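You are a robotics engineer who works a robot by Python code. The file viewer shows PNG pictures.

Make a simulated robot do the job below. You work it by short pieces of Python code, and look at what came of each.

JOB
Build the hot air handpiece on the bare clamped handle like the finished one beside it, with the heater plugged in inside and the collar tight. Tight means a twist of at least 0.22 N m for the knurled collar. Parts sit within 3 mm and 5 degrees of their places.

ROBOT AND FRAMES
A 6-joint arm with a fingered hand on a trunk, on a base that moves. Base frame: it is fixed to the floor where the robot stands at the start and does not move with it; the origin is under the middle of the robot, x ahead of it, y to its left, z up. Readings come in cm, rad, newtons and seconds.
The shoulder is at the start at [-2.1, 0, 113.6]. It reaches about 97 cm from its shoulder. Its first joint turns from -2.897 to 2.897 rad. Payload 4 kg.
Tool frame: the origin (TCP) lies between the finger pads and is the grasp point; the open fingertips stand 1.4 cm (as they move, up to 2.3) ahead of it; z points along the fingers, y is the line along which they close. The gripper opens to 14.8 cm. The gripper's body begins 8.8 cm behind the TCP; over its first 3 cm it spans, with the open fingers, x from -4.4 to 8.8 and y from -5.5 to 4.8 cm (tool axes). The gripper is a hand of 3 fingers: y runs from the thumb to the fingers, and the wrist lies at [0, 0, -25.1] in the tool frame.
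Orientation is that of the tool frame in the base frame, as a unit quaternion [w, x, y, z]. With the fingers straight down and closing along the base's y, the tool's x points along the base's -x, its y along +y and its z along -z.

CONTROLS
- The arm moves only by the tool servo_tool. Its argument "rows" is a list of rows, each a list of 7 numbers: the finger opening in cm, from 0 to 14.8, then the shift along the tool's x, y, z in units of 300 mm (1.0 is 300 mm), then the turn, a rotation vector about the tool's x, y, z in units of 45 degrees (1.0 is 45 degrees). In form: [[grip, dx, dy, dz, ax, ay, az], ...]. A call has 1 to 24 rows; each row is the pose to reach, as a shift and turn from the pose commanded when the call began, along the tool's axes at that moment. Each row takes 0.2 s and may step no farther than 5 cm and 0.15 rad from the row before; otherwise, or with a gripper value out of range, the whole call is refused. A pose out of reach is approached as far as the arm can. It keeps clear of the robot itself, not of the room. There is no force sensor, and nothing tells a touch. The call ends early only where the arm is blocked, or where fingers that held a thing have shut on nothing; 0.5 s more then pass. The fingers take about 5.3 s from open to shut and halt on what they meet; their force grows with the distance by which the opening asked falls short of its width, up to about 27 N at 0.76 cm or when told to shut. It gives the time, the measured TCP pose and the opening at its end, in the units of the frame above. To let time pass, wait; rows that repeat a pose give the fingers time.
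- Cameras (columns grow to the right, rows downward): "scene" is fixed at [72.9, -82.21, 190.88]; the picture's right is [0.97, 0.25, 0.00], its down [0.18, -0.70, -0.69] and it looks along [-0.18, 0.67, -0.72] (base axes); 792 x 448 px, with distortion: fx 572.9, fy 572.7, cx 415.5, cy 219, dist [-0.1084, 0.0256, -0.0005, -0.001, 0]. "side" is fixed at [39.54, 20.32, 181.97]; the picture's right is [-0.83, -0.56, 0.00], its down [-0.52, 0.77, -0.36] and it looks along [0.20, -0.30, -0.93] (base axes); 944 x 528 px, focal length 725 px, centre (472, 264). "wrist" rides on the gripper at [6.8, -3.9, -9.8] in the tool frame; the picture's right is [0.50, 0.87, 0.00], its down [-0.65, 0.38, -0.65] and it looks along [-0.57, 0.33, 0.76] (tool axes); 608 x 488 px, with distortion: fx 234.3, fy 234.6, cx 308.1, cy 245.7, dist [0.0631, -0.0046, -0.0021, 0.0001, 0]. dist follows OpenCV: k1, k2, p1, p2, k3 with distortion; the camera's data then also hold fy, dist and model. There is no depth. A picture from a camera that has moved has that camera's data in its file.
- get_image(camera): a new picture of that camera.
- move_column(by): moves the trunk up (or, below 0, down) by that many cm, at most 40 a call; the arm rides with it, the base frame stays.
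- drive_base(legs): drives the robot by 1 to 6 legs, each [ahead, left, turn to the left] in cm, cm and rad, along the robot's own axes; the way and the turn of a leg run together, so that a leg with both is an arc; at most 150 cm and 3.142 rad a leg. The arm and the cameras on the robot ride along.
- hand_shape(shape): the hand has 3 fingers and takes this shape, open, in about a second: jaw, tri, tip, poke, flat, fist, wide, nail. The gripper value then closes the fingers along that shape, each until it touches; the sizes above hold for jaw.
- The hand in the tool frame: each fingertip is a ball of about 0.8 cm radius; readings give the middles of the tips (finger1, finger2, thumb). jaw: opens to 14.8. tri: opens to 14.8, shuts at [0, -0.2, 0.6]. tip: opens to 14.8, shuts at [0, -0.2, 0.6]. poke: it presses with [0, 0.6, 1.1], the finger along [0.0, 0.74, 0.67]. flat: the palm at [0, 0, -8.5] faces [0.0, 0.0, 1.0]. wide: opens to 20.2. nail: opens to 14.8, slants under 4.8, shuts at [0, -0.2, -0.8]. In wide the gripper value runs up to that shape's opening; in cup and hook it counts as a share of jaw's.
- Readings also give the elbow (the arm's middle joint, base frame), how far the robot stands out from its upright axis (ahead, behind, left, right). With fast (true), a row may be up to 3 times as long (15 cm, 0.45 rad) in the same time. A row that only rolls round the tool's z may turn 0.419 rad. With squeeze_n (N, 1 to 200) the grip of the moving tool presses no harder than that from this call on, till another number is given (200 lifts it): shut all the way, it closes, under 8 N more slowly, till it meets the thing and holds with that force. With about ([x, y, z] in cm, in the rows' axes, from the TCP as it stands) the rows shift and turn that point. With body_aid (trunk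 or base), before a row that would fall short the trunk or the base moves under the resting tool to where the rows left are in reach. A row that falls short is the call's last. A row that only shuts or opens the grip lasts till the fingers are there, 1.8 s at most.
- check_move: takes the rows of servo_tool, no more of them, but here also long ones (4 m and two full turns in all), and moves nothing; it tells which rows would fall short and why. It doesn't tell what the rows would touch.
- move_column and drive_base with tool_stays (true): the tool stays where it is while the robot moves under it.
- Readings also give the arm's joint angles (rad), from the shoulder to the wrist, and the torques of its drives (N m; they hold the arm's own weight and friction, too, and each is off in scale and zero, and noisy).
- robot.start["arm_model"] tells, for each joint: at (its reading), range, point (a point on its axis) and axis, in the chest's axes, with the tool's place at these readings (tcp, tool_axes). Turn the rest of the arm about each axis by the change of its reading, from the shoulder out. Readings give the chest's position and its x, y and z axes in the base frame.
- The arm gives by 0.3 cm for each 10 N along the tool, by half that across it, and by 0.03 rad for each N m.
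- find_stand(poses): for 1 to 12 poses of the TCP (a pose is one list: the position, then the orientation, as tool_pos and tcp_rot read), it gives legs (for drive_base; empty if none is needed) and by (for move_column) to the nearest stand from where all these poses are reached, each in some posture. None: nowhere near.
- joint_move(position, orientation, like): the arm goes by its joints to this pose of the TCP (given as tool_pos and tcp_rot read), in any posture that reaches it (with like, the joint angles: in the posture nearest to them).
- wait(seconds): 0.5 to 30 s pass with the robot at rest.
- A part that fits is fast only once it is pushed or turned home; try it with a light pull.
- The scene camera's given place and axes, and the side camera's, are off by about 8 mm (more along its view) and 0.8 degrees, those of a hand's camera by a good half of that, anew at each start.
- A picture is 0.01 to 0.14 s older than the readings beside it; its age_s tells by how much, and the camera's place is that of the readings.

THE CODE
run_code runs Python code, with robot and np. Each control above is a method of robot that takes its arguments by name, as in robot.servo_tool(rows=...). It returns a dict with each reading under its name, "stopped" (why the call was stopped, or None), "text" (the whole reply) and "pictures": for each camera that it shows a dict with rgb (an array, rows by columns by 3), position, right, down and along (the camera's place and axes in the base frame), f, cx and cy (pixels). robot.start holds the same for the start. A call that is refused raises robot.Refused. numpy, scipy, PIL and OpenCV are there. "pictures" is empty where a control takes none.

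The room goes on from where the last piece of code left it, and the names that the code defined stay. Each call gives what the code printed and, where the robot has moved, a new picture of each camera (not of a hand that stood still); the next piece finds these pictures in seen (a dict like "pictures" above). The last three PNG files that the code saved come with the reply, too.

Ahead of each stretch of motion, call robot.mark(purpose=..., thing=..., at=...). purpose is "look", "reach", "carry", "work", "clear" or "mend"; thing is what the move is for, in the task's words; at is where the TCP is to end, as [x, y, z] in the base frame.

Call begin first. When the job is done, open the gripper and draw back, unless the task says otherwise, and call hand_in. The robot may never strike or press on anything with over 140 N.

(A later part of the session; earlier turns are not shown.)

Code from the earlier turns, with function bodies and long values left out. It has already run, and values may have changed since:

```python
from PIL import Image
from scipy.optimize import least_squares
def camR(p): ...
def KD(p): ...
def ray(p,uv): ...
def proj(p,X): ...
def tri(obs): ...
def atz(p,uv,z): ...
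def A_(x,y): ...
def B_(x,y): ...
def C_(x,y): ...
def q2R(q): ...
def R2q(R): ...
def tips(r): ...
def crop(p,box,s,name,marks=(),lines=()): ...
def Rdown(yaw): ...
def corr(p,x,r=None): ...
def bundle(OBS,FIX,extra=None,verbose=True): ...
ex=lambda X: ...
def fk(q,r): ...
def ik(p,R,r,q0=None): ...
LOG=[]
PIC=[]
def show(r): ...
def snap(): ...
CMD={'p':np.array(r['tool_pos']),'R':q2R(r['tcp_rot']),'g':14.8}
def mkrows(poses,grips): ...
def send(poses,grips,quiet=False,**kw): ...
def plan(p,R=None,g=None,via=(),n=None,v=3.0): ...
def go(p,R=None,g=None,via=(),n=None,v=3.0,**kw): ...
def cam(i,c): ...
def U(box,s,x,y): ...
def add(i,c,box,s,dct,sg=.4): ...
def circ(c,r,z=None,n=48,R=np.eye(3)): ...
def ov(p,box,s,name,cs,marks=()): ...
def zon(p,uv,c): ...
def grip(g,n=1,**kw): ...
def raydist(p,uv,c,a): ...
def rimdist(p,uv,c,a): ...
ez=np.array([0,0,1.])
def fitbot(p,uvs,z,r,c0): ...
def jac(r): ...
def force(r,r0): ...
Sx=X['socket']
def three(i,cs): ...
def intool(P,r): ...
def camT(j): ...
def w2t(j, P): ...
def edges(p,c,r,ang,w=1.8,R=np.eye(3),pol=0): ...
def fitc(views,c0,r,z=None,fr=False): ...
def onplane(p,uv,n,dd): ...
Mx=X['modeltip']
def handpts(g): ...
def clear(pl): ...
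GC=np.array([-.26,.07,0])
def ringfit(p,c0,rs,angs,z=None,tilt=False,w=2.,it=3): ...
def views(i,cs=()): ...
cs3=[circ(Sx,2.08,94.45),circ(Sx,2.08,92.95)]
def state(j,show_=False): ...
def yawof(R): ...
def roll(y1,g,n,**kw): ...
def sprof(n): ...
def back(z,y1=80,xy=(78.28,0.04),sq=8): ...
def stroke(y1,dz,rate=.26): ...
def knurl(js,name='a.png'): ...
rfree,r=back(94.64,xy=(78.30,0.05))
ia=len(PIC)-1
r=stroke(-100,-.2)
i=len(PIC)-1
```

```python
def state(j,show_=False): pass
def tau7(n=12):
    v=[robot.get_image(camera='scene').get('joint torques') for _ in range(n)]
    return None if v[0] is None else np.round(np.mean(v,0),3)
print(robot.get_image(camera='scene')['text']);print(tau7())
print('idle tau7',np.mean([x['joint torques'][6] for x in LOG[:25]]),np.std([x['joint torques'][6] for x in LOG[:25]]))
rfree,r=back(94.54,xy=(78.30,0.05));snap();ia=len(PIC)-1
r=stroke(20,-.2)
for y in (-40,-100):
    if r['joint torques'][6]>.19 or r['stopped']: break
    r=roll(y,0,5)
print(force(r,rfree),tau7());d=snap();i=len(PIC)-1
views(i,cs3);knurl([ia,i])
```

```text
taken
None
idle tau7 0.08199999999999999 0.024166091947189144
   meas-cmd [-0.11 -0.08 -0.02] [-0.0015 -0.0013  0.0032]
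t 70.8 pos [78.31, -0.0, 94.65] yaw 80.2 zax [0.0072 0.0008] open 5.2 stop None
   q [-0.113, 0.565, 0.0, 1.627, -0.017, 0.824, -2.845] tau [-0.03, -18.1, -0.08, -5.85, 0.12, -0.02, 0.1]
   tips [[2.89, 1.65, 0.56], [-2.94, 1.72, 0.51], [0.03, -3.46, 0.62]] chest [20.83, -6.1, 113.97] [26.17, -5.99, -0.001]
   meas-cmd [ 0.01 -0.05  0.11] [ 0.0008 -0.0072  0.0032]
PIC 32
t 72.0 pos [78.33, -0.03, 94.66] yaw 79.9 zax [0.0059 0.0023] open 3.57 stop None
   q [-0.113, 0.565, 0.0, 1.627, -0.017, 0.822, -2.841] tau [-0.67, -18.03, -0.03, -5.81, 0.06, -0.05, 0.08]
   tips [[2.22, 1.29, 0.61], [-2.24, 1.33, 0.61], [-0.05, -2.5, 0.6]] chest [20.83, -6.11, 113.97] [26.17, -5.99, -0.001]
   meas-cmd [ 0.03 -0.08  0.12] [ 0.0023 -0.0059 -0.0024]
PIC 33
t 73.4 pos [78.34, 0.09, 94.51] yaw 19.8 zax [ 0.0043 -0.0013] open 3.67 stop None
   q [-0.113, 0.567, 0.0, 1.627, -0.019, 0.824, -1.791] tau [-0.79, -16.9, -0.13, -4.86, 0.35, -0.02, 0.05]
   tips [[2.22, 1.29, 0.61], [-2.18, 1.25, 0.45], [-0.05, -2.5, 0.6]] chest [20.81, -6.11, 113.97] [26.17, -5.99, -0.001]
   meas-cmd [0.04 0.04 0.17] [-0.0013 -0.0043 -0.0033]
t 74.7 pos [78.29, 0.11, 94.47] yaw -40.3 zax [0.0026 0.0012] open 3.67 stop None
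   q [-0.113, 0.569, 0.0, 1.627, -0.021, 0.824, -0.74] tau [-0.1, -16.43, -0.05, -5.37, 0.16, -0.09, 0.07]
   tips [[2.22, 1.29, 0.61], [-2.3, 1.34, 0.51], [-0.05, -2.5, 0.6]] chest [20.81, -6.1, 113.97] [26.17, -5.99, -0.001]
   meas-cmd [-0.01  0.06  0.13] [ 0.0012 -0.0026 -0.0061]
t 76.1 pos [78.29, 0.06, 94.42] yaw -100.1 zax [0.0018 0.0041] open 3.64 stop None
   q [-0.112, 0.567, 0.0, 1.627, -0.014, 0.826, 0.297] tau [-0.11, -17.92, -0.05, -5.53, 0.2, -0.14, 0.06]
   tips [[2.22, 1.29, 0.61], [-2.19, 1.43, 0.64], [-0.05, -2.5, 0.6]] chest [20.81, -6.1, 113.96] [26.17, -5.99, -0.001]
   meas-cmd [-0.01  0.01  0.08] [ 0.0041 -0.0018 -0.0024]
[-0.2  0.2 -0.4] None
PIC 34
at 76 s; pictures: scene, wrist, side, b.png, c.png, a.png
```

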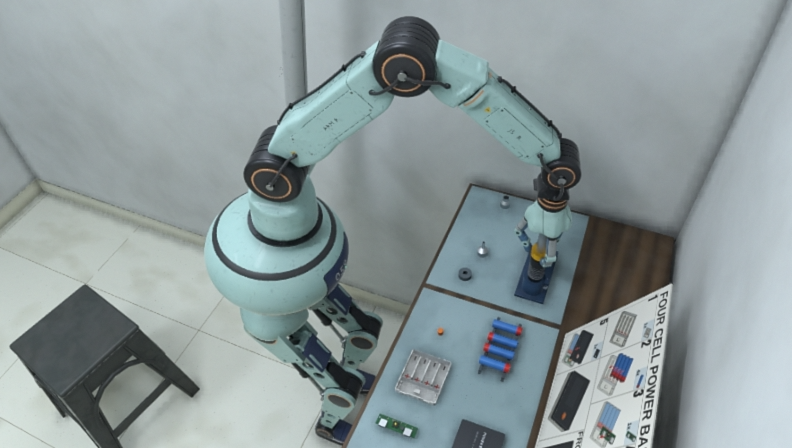

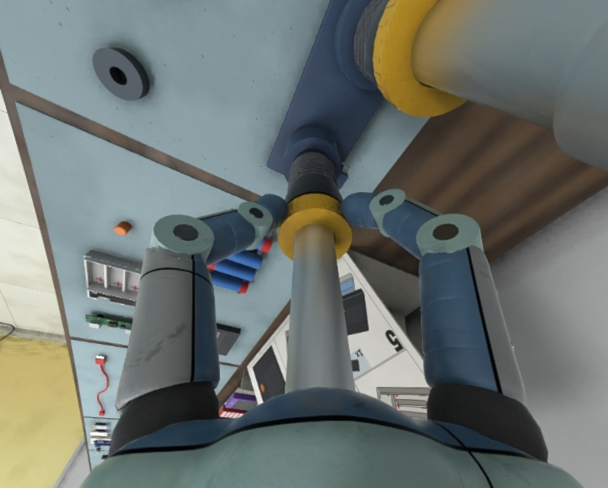

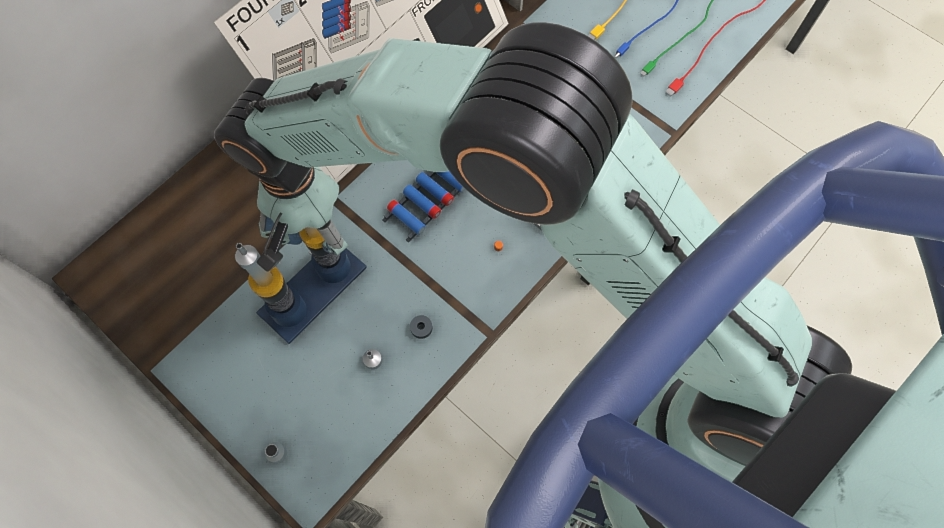

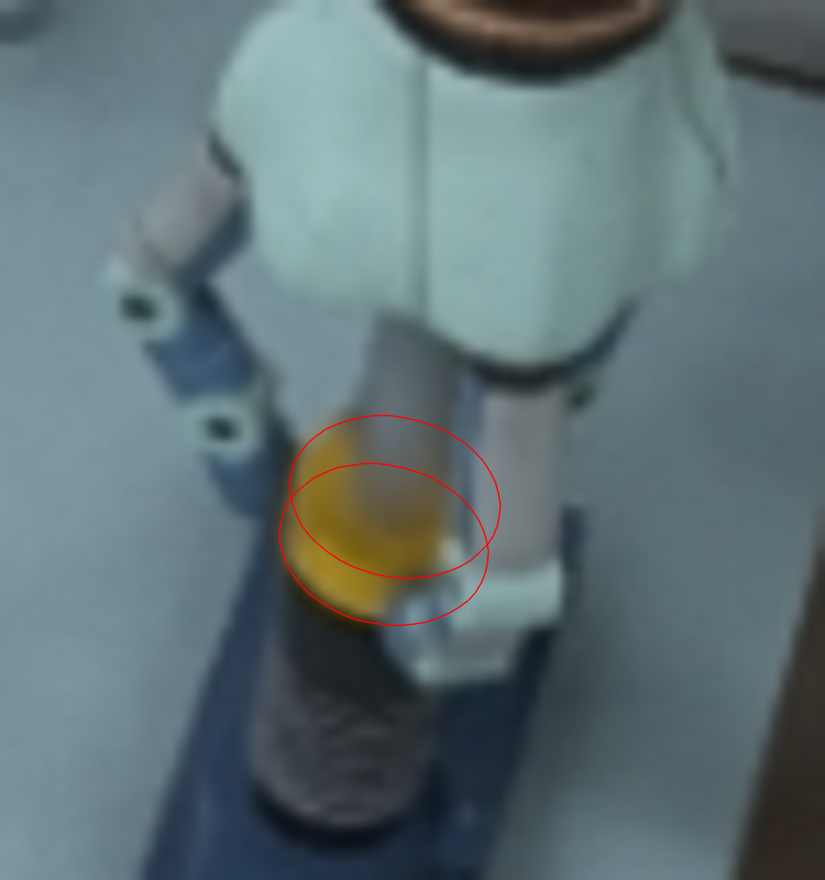

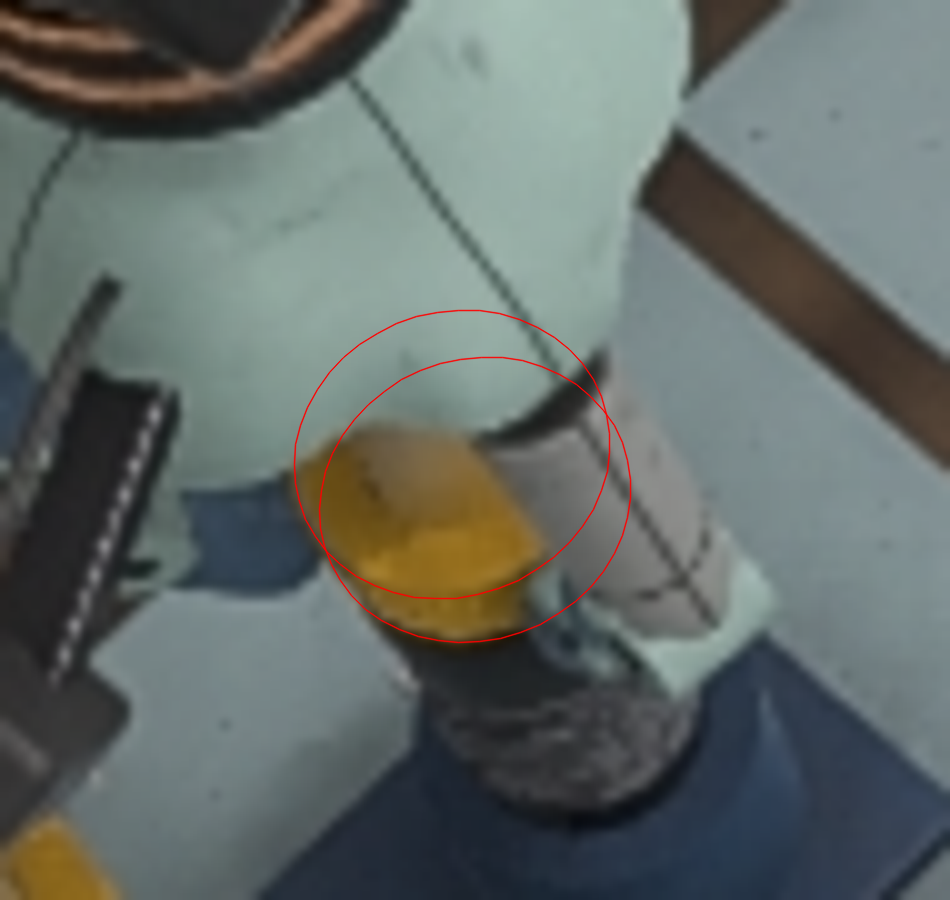

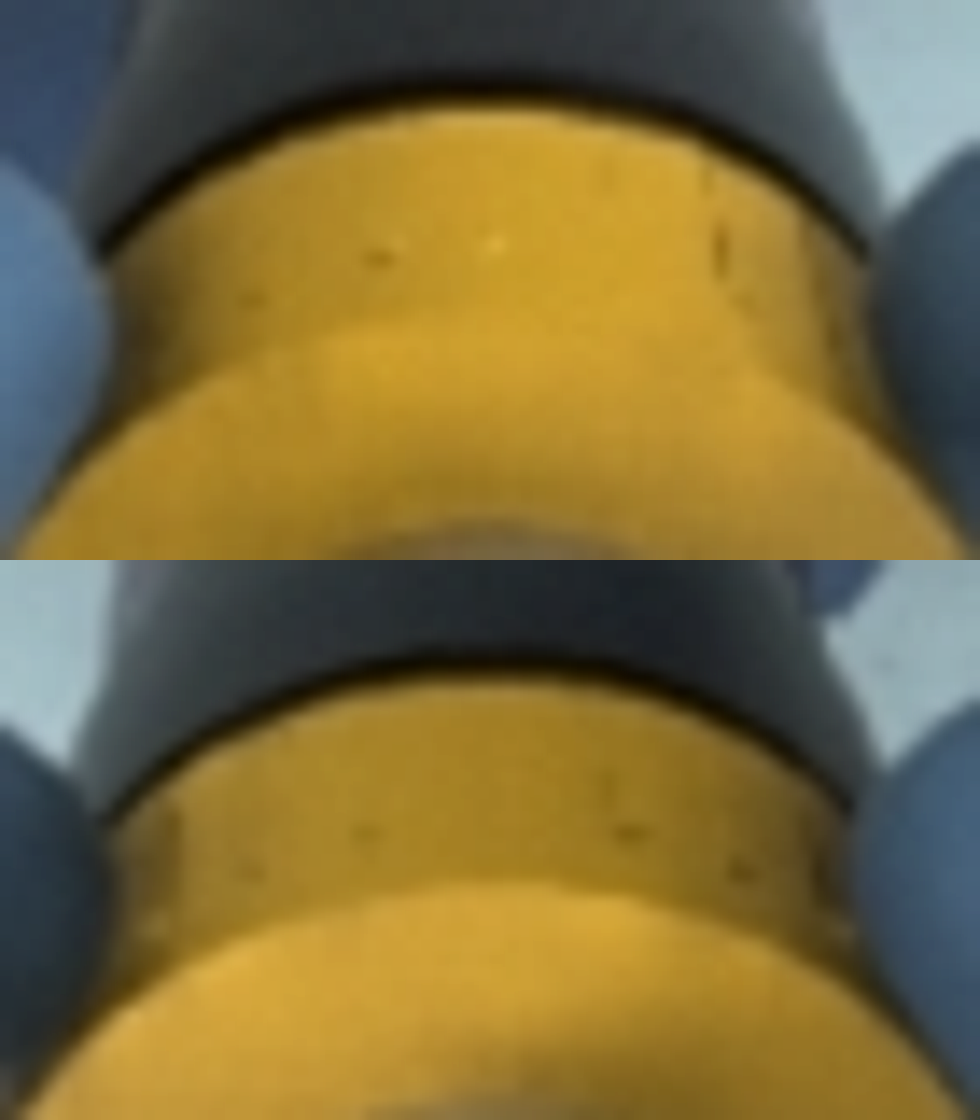

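```python
rfree,r=back(94.46,xy=(78.30,0.05));snap();ia=len(PIC)-1
r=stroke(35,-.15)
for y in (-10,-55,-100):
    if abs(r['joint torques'][6]-.08)>.09 or r['stopped']: break
    r=roll(y,0,4)
print(force(r,rfree));d=snap();i=len(PIC)-1
views(i,cs3);knurl([ia,i])
```

```text
meas-cmd [0.01 0.   0.07] [ 0.0054 -0.0033  0.0004]
t 79.8 pos [78.27, 0.01, 94.53] yaw 80.3 zax [ 0.0028 -0.0002] open 5.19 stop None
   q [-0.113, 0.569, 0.0, 1.623, -0.019, 0.829, -2.845] tau [-0.48, -17.8, -0.09, -5.93, 0.04, 0.06, 0.08]
   tips [[2.85, 1.71, 0.61], [-2.94, 1.7, 0.68], [0.05, -3.37, 0.63]] chest [20.82, -6.1, 113.97] [26.17, -5.99, -0.001]
   meas-cmd [-0.03 -0.04  0.07] [-0.0002 -0.0028  0.006 ]
PIC 35
t 81.1 pos [78.24, 0.0, 94.49] yaw 80.0 zax [ 0.0028 -0.0002] open 3.77 stop None
   q [-0.113, 0.569, 0.0, 1.623, -0.019, 0.827, -2.843] tau [-0.6, -18.54, -0.17, -6.31, 0.07, -0.19, 0.1]
   tips [[2.23, 1.21, 0.64], [-2.14, 1.25, 0.49], [-0.06, -2.64, 0.52]] chest [20.82, -6.1, 113.96] [26.17, -5.99, -0.001]
   meas-cmd [-0.06 -0.05  0.03] [-0.0002 -0.0028  0.0004]
PIC 36
t 82.3 pos [78.18, 0.11, 94.46] yaw 35.0 zax [ 0.0025 -0.0013] open 3.77 stop None
   q [-0.115, 0.569, 0.0, 1.625, -0.021, 0.827, -2.053] tau [-0.19, -17.89, -0.08, -5.73, -0.03, 0.03, 0.06]
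   tips [[2.23, 1.21, 0.64], [-2.14, 1.25, 0.49], [-0.06, -2.64, 0.52]] chest [20.82, -6.09, 113.97] [26.17, -5.99, -0.001]
   meas-cmd [-0.12  0.06  0.15] [-0.0013 -0.0025  0.0004]
t 83.5 pos [78.21, 0.14, 94.44] yaw -10.2 zax [-0.0002 -0.002 ] open 3.84 stop None
   q [-0.115, 0.571, 0.0, 1.621, -0.021, 0.829, -1.265] tau [-0.24, -17.68, -0.13, -5.73, 0.15, 0.17, 0.1]
   tips [[2.23, 1.21, 0.64], [-2.14, 1.25, 0.49], [-0.06, -2.64, 0.52]] chest [20.83, -6.1, 113.97] [26.17, -5.99, -0.001]
   meas-cmd [-0.09  0.09  0.13] [-0.002   0.0002 -0.0037]
t 84.6 pos [78.34, 0.1, 94.34] yaw -55.0 zax [-0.0009 -0.0018] open 3.84 stop None
   q [-0.115, 0.572, 0.0, 1.62, -0.019, 0.831, -0.482] tau [-0.34, -17.83, -0.03, -5.65, 0.24, 0.09, 0.1]
   tips [[2.23, 1.21, 0.64], [-2.14, 1.25, 0.49], [-0.06, -2.64, 0.52]] chest [20.83, -6.1, 113.97] [26.17, -5.99, -0.001]
   meas-cmd [0.04 0.05 0.03] [-0.0018  0.0009 -0.0005]
t 85.7 pos [78.37, 0.06, 94.32] yaw -100.0 zax [-0.0013  0.0015] open 3.84 stop None
   q [-0.113, 0.574, 0.0, 1.618, -0.017, 0.831, 0.298] tau [-0.43, -18.16, -0.2, -5.58, 0.27, 0.01, 0.12]
   tips [[2.23, 1.21, 0.64], [-2.14, 1.25, 0.49], [-0.06, -2.64, 0.52]] chest [20.82, -6.11, 113.97] [26.17, -5.99, -0.001]
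   meas-cmd [0.07 0.01 0.01] [0.0015 0.0013 0.0004]
[-0.8 -0.1  0.8]
PIC 37
at 86 s; pictures: scene, wrist, side, b.png, c.png, a.png
```

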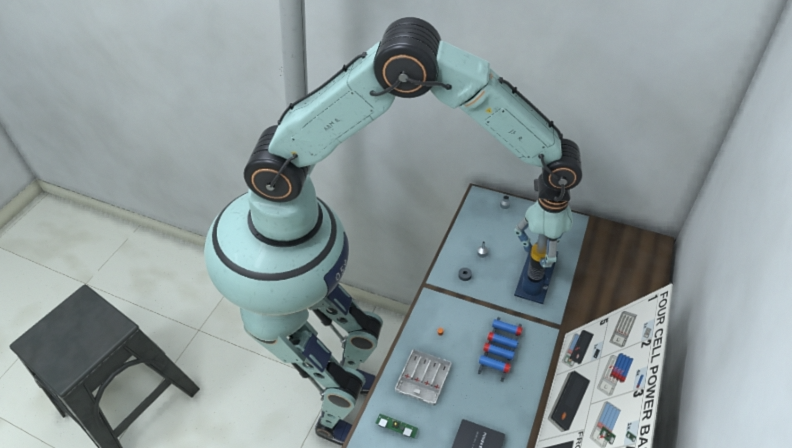

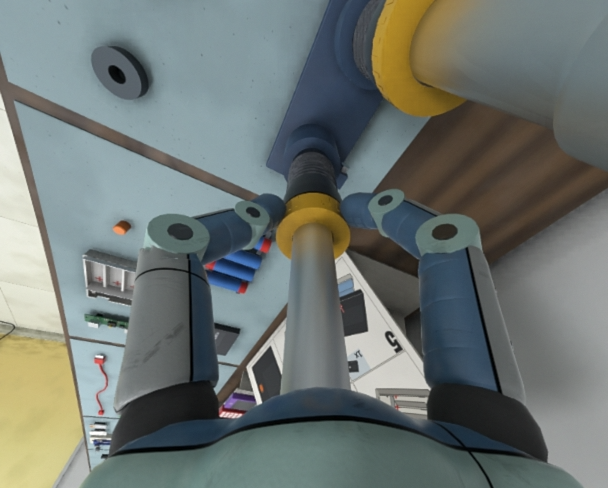

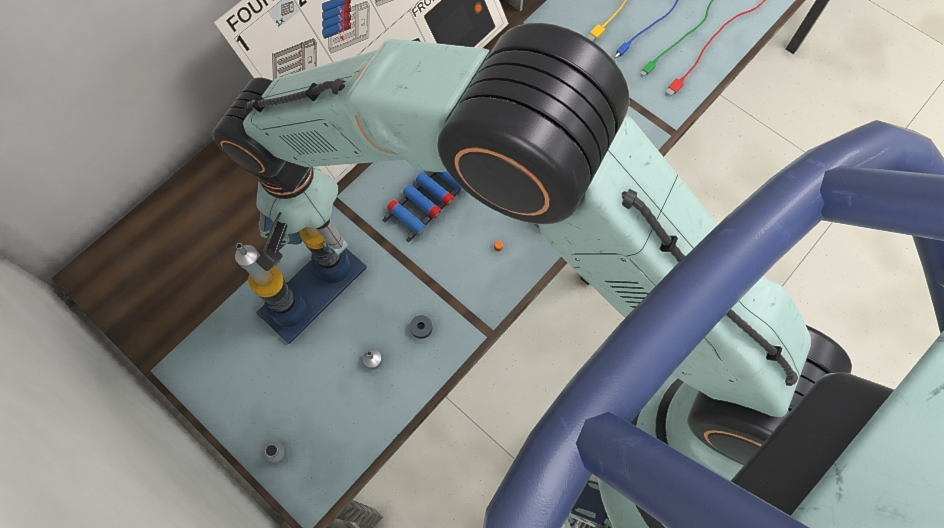

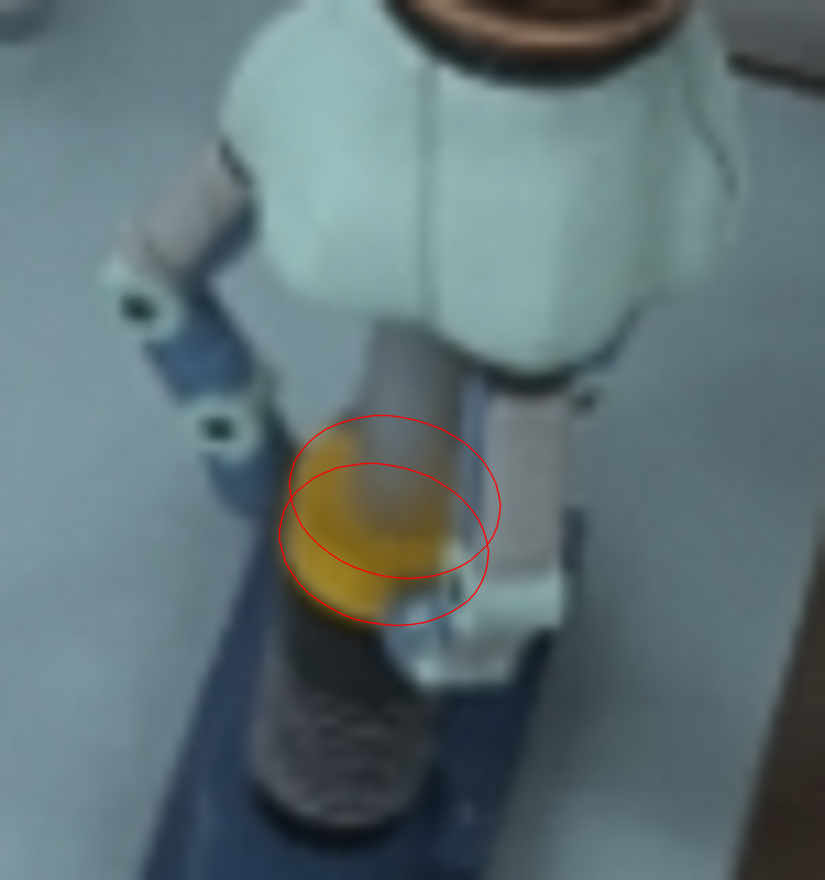

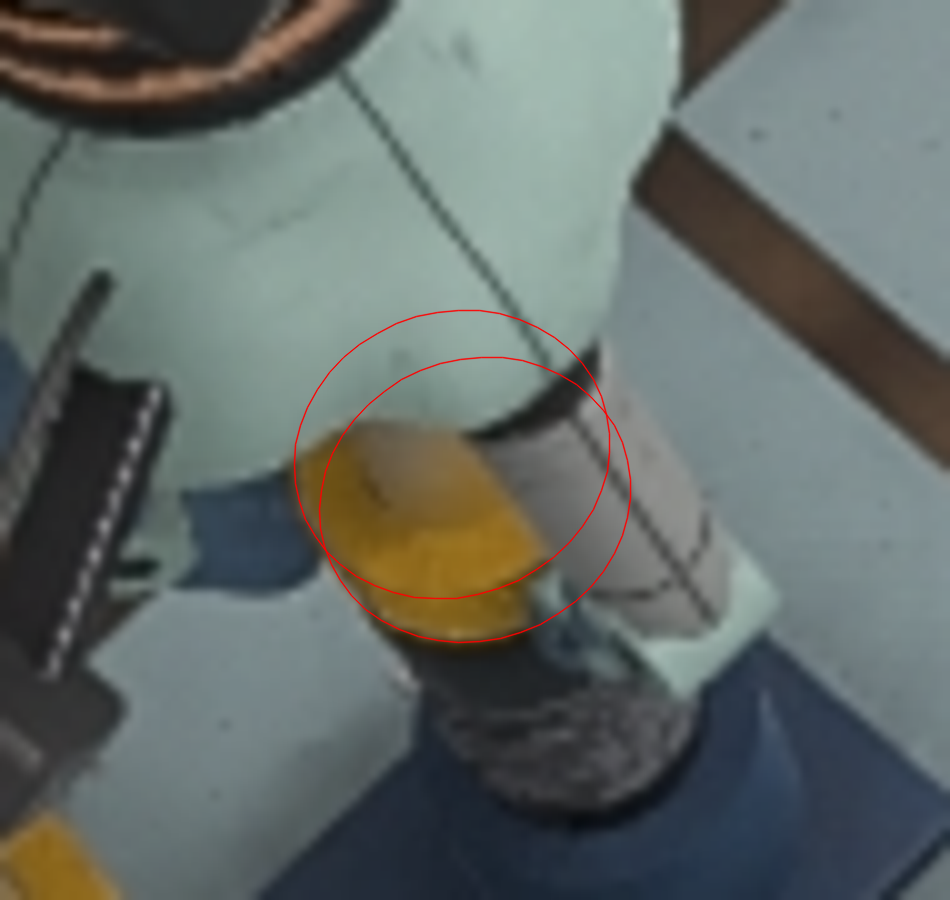

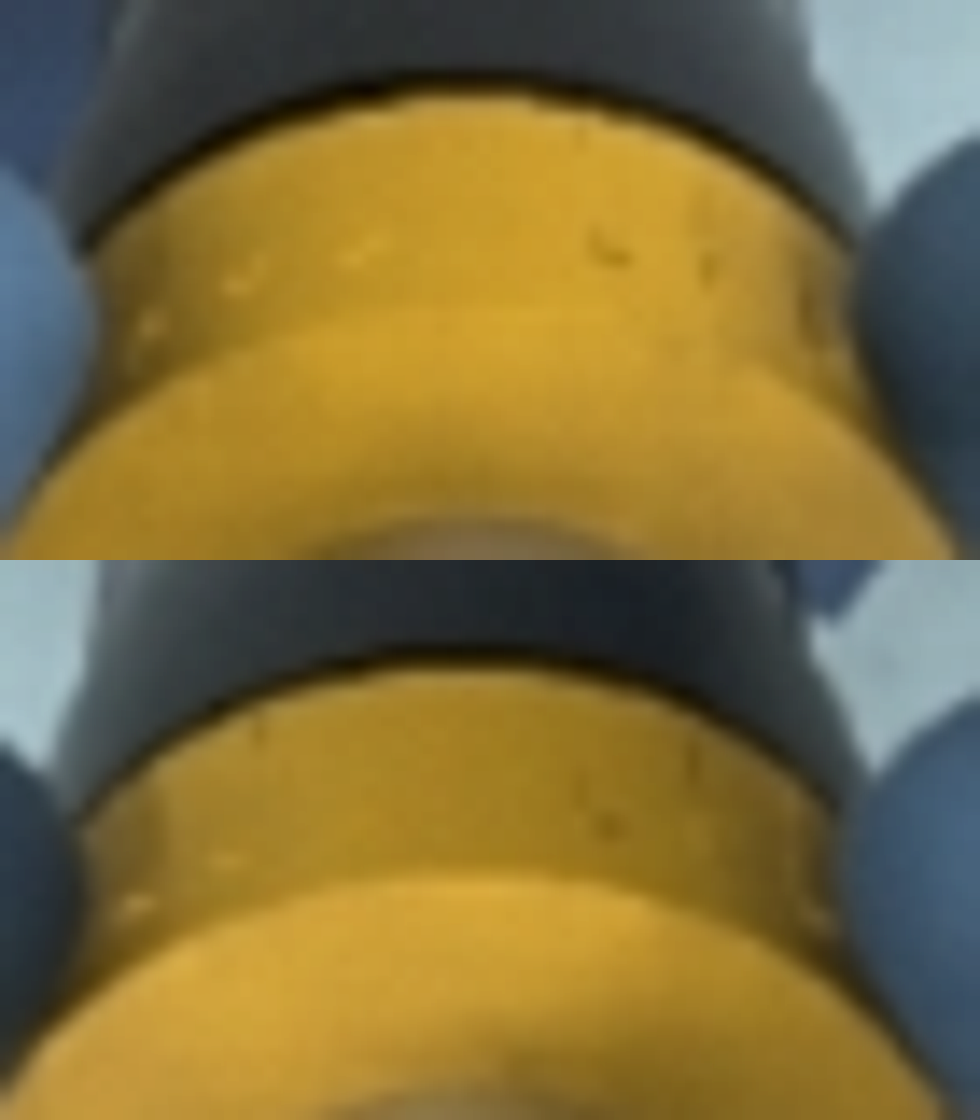

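```python
rfree,r=back(94.40,xy=(78.30,0.05),sq=10);snap();ia=len(PIC)-1
r=stroke(45,-.12)
for y in (10,-25,-60,-100):
    if abs(r['joint torques'][6]-.08)>.09 or r['stopped']: break
    r=roll(y,0,4)
print(force(r,rfree));d=snap();i=len(PIC)-1
views(i,cs3);knurl([ia,i])
```

```text
meas-cmd [0.06 0.02 0.01] [0.0015 0.0013 0.0004]
t 89.3 pos [78.36, 0.01, 94.46] yaw 80.0 zax [0.0033 0.0054] open 5.22 stop None
   q [-0.112, 0.567, 0.0, 1.627, -0.012, 0.82, -2.848] tau [-0.02, -18.14, -0.1, -5.63, 0.14, -0.03, 0.09]
   tips [[2.85, 1.77, 0.63], [-2.94, 1.68, 0.57], [-0.01, -3.34, 0.6]] chest [20.83, -6.1, 113.97] [26.17, -5.99, -0.001]
   meas-cmd [ 0.06 -0.04  0.06] [ 0.0054 -0.0033  0.0004]
PIC 38
t 90.5 pos [78.34, -0.01, 94.46] yaw 79.8 zax [0.0061 0.0051] open 3.66 stop None
   q [-0.112, 0.567, 0.0, 1.628, -0.012, 0.82, -2.845] tau [-0.53, -17.86, -0.07, -6.25, 0.12, -0.04, 0.07]
   tips [[2.19, 1.31, 0.63], [-2.26, 1.26, 0.68], [-0.01, -2.58, 0.46]] chest [20.82, -6.11, 113.96] [26.17, -5.99, -0.001]
   meas-cmd [ 0.04 -0.06  0.06] [ 0.0051 -0.0061 -0.004 ]
PIC 39
t 91.7 pos [78.33, 0.15, 94.39] yaw 44.8 zax [0.0011 0.0026] open 3.8 stop None
   q [-0.113, 0.571, 0.0, 1.623, -0.017, 0.826, -2.229] tau [-0.23, -16.93, -0.13, -5.23, 0.14, 0.11, 0.06]
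   tips [[2.18, 1.26, 0.5], [-2.2, 1.31, 0.53], [-0.01, -2.58, 0.46]] chest [20.81, -6.1, 113.97] [26.17, -5.99, -0.001]
   meas-cmd [0.03 0.1  0.11] [ 0.0026 -0.0011 -0.0032]
t 92.9 pos [78.35, 0.16, 94.4] yaw 9.8 zax [0.006  0.0005] open 3.72 stop None
   q [-0.115, 0.569, 0.0, 1.627, -0.021, 0.82, -1.614] tau [-0.43, -17.81, -0.21, -4.89, 0.05, 0.05, 0.1]
   tips [[2.18, 1.19, 0.6], [-2.2, 1.31, 0.53], [-0.01, -2.58, 0.46]] chest [20.83, -6.1, 113.97] [26.17, -5.99, -0.001]
   meas-cmd [0.05 0.11 0.12] [ 0.0005 -0.006  -0.0043]
t 94.0 pos [78.35, 0.17, 94.37] yaw -25.2 zax [0.0043 0.0011] open 3.84 stop None
   q [-0.113, 0.569, 0.0, 1.627, -0.017, 0.82, -1.009] tau [-0.56, -17.58, -0.23, -5.47, 0.09, 0.01, 0.1]
   tips [[2.19, 1.26, 0.55], [-2.2, 1.31, 0.53], [-0.01, -2.58, 0.46]] chest [20.82, -6.1, 113.97] [26.17, -5.99, -0.001]
   meas-cmd [0.05 0.12 0.09] [ 0.0011 -0.0043 -0.0032]
t 95.2 pos [78.37, 0.17, 94.36] yaw -60.1 zax [0.0037 0.0025] open 3.83 stop None
   q [-0.113, 0.571, 0.0, 1.625, -0.017, 0.822, -0.398] tau [-0.88, -18.47, -0.14, -5.32, 0.21, 0.0, 0.11]
   tips [[2.19, 1.26, 0.55], [-2.2, 1.31, 0.53], [-0.01, -2.58, 0.46]] chest [20.83, -6.1, 113.97] [26.17, -5.99, -0.001]
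   meas-cmd [0.07 0.12 0.08] [ 0.0025 -0.0037 -0.0018]
t 96.9 pos [78.34, 0.12, 94.37] yaw -100.0 zax [0.0005 0.0056] open 3.84 stop None
   q [-0.112, 0.571, 0.0, 1.625, -0.012, 0.826, 0.29] tau [-0.52, -19.02, -0.21, -5.53, 0.14, 0.37, 0.09]
   tips [[2.28, 1.26, 0.58], [-2.2, 1.31, 0.53], [-0.01, -2.58, 0.46]] chest [20.86, -6.1, 113.97] [26.17, -5.99, -0.001]
   meas-cmd [0.04 0.07 0.09] [ 0.0056 -0.0005  0.0004]
[-1.6  0.6  2.2]
PIC 40
at 97 s; pictures: scene, wrist, side, b.png, c.png, a.png
```

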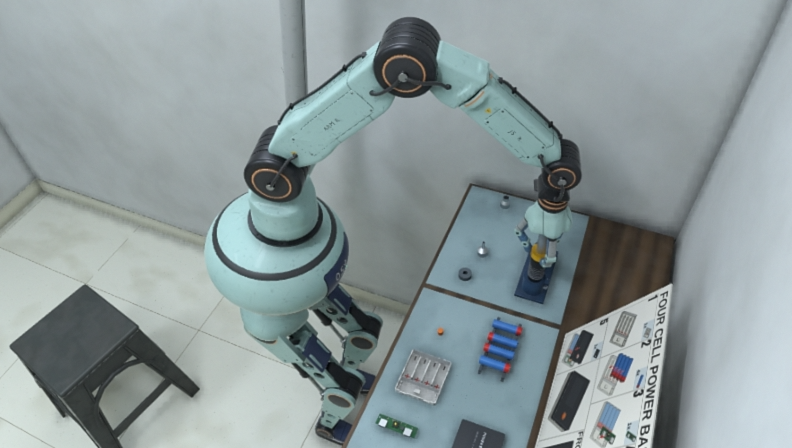

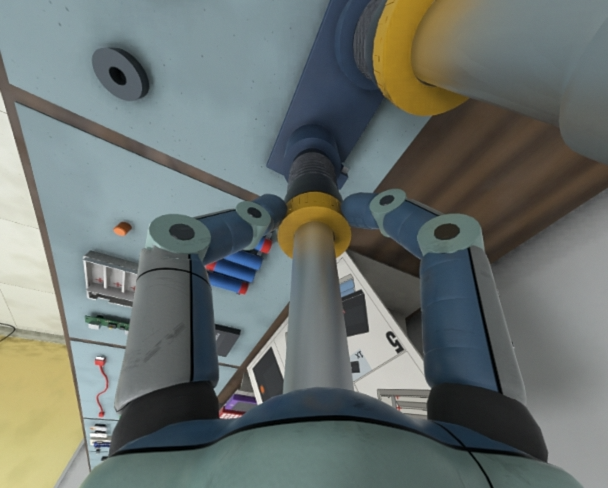

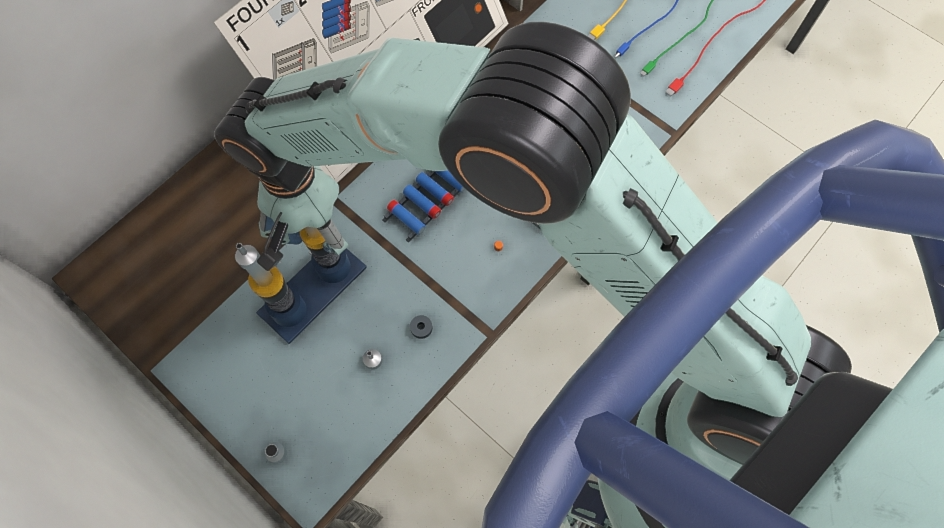

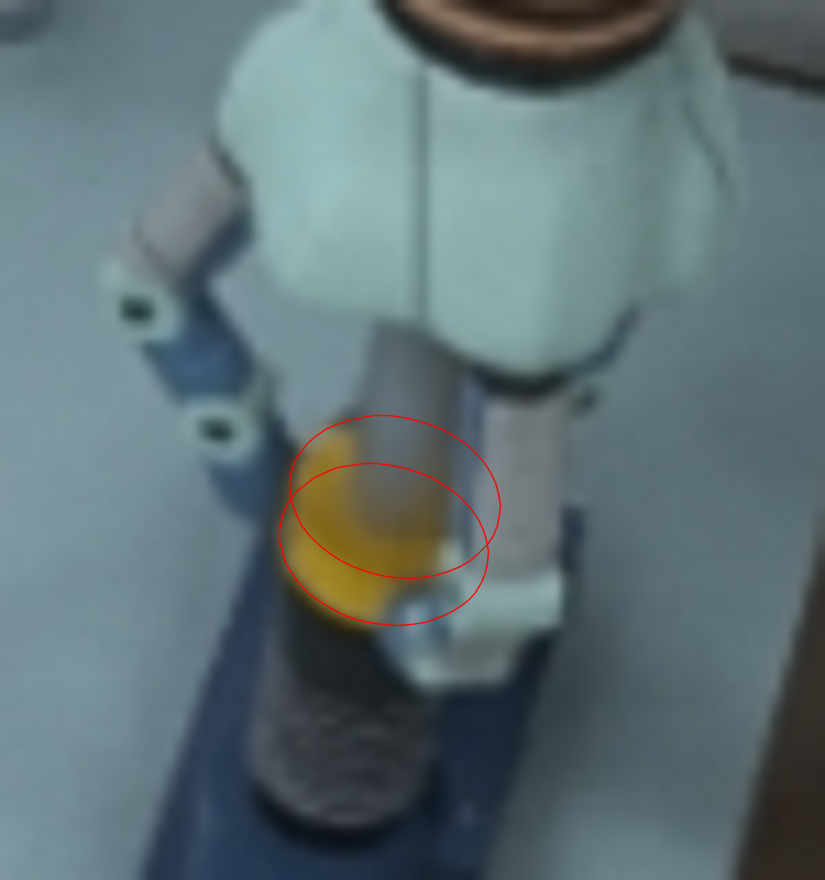

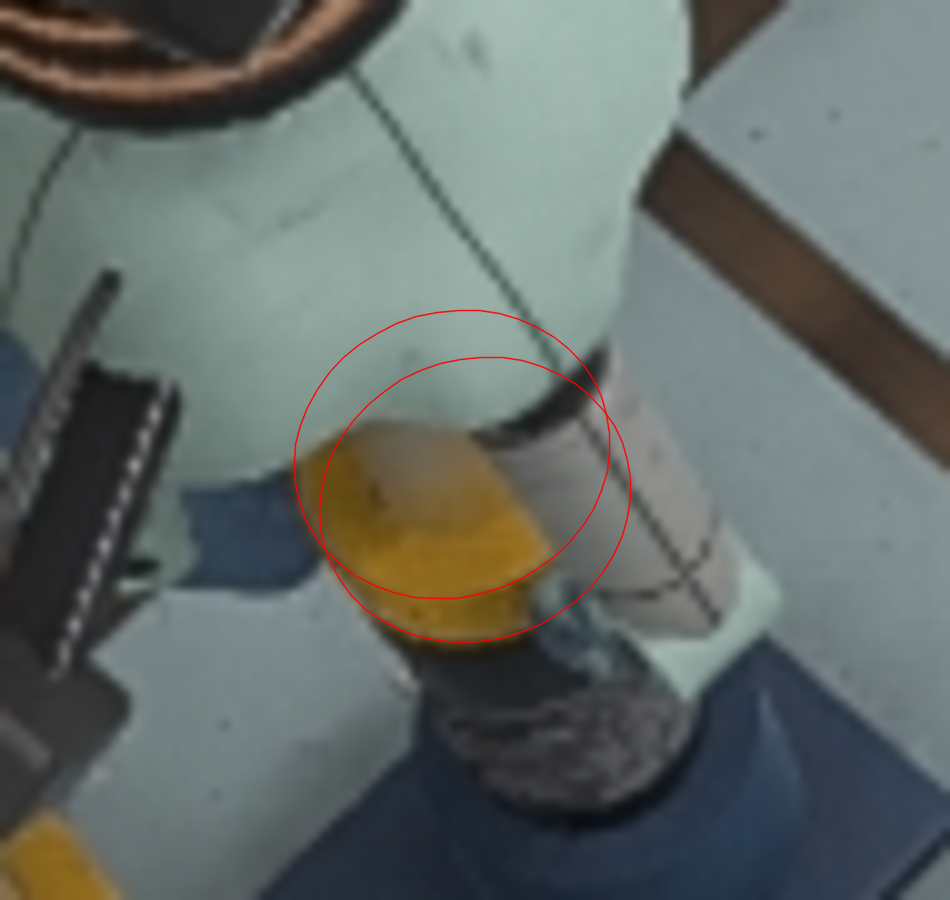

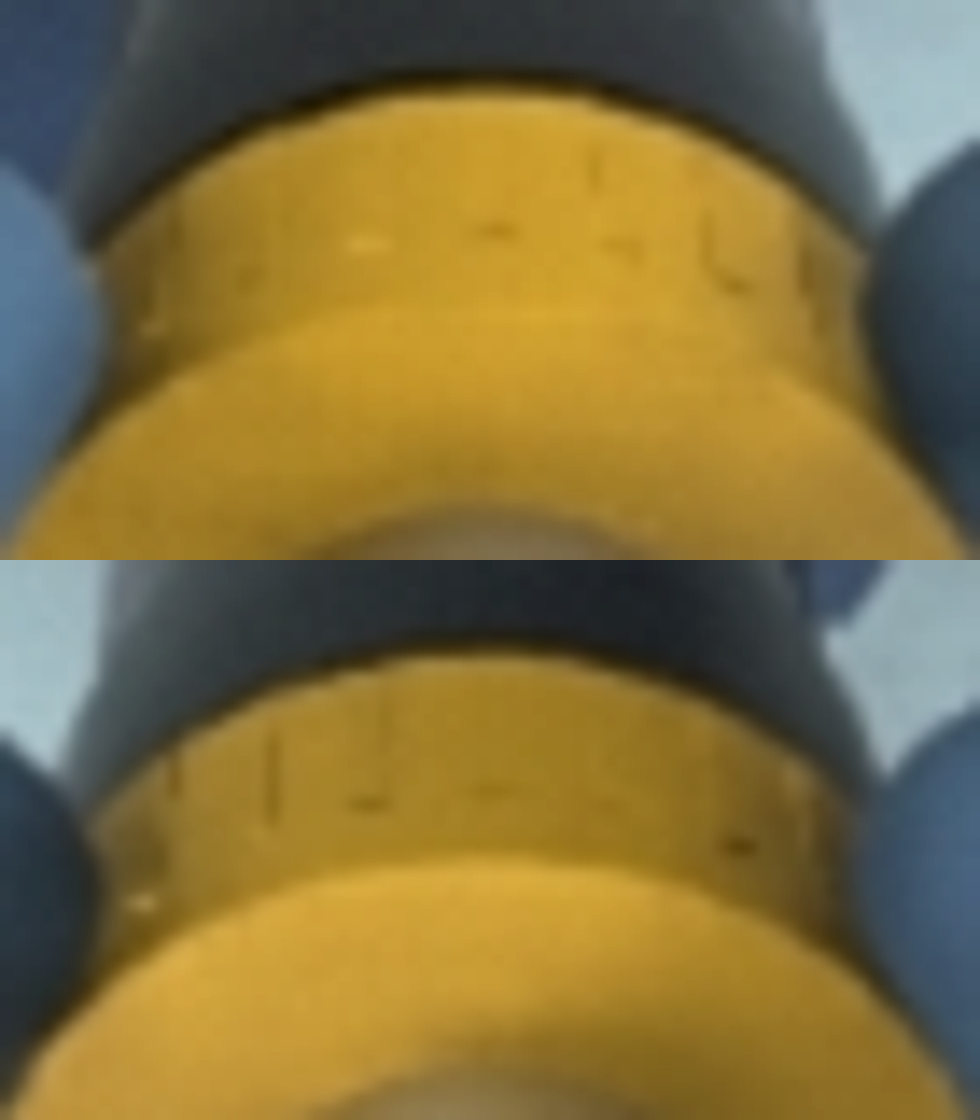

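```python
def zrim(p,c,z0,r,ang):
    z=z0
    for k in range(3):
        E=edges(p,np.r_[c[:2],z],r,ang,w=1.6,pol=-1)
        z=least_squares(lambda v:[rimdist(p,u,np.r_[c[:2],v],ez)-r for u in E],[z],loss='soft_l1',f_scale=.03).x[0]
    return round(z,3)
for j in (23,25,28,31,34,37,40):
    print(j,zrim(cam(j,'side'),Sx,93.2,2.08,np.arange(115,172,4)),zrim(cam(j,'scene'),Sx,93.2,2.08,np.arange(225,262,4) if j>23 else np.arange(265,300,4)),'model',zrim(cam(j,'side'),Mx,93,2.08,np.arange(125,182,4)),zrim(cam(j,'wrist'),Mx-[.13,.19]+(q2R(PIC[j]['r']['tcp_rot'])@GC)[:2] if False else Mx,93,2.08,np.arange(125,182,4)) if False else '')
print('model scene',zrim(cam(0,'scene'),Mx,93,2.08,np.arange(225,300,4)))
Image.fromarray(np.hstack([crop(PIC[j]['wrist'],(225,175,365,330),5,None) for j in (32,38)])).save('a.png')
```

```text
23 93.481 93.238 model 92.903 
25 93.383 93.341 model 92.905 
28 93.317 93.28 model 92.904 
31 93.246 93.181 model 92.905 
34 93.06 93.109 model 92.905 
37 92.986 92.981 model 92.91 
40 92.939 92.868 model 92.911 
model scene 92.928
at 97 s; pictures: a.png
```

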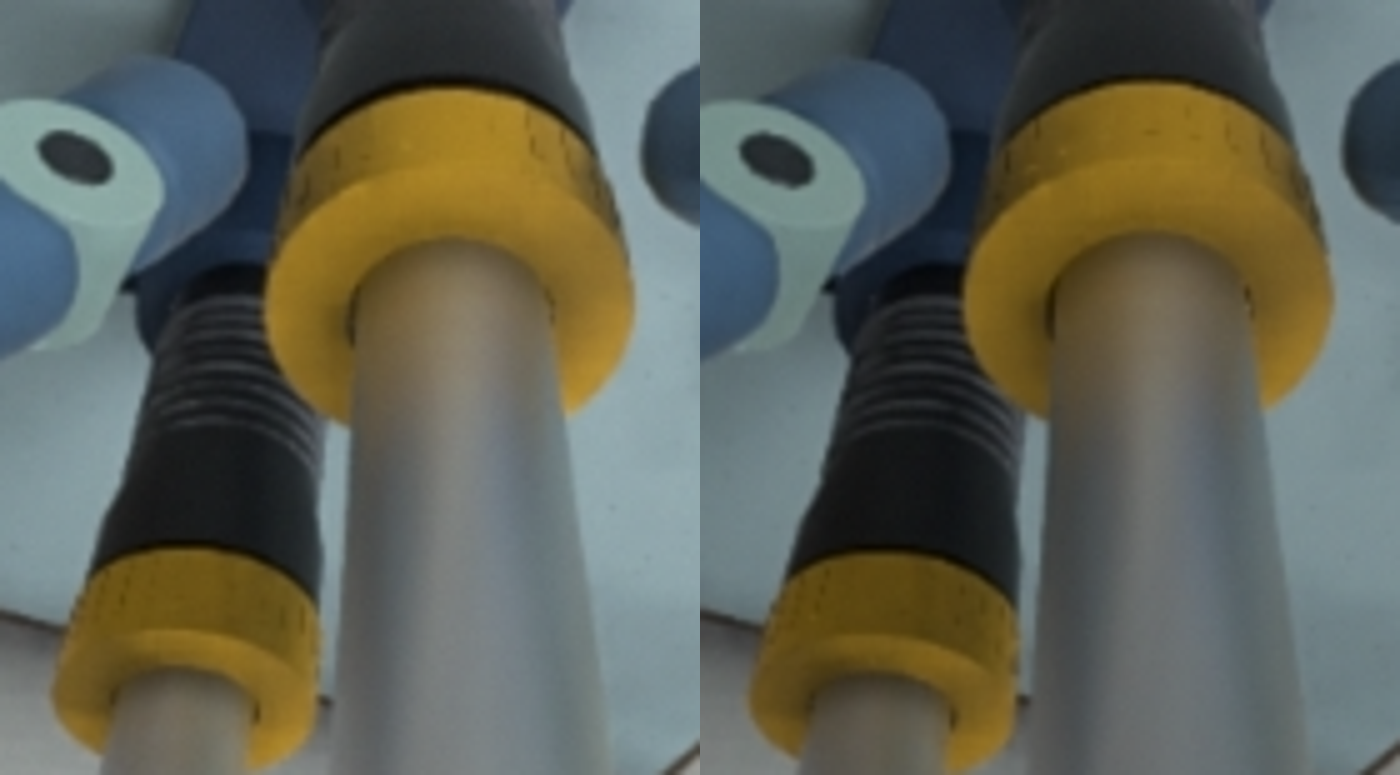

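```python
rfree,r=back(94.28,xy=(78.30,0.05),sq=10);snap();ia=len(PIC)-1
r=stroke(50,-.08)
for y in (20,-10,-40,-70,-100):
    if abs(r['joint torques'][6]-.08)>.09 or r['stopped']: break
    r=roll(y,0,3)
print(force(r,rfree));d=snap();i=len(PIC)-1
print(zrim(cam(i,'side'),Sx,93.0,2.08,np.arange(115,172,4)))
views(i,cs3);knurl([ia,i])
```

```text
meas-cmd [-0.08  0.    0.13] [0.0072 0.0008 0.0004]
t 100.5 pos [78.22, 0.1, 94.31] yaw 80.2 zax [0.0015 0.0013] open 5.01 stop None
   q [-0.113, 0.571, 0.0, 1.625, -0.016, 0.827, -2.845] tau [-0.4, -17.82, -0.14, -5.78, 0.08, -0.09, 0.08]
   tips [[2.93, 1.64, 0.6], [-2.87, 1.69, 0.54], [-0.04, -3.31, 0.57]] chest [20.82, -6.1, 113.97] [26.17, -5.99, -0.001]
   meas-cmd [-0.08  0.05  0.03] [ 0.0013 -0.0015  0.0032]
PIC 41
t 101.7 pos [78.31, 0.18, 94.31] yaw 79.8 zax [0.0003 0.0028] open 3.6 stop None
   q [-0.113, 0.571, 0.0, 1.623, -0.016, 0.826, -2.84] tau [-0.58, -17.88, -0.13, -4.93, 0.1, 0.28, 0.1]
   tips [[2.33, 1.32, 0.57], [-2.2, 1.25, 0.62], [-0.03, -2.53, 0.6]] chest [20.85, -6.1, 113.97] [26.17, -5.99, -0.001]
   meas-cmd [0.01 0.13 0.03] [ 0.0028 -0.0002 -0.004 ]
PIC 42
t 102.8 pos [78.36, 0.2, 94.28] yaw 50.0 zax [0.0063 0.0007] open 3.55 stop None
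   q [-0.115, 0.571, 0.0, 1.625, -0.019, 0.822, -2.318] tau [1.07, -18.18, -0.16, -4.38, 0.04, 0.41, 0.23]
   tips [[2.38, 1.14, 0.59], [-2.13, 1.45, 0.52], [-0.03, -2.53, 0.6]] chest [20.84, -6.09, 113.97] [26.17, -5.99, -0.001]
   meas-cmd [0.06 0.15 0.08] [ 0.0007 -0.0063 -0.0009]
[-3.2 -2.7  1.6]
PIC 43
92.899
at 103 s; pictures: scene, wrist, side, b.png, c.png, a.png
```

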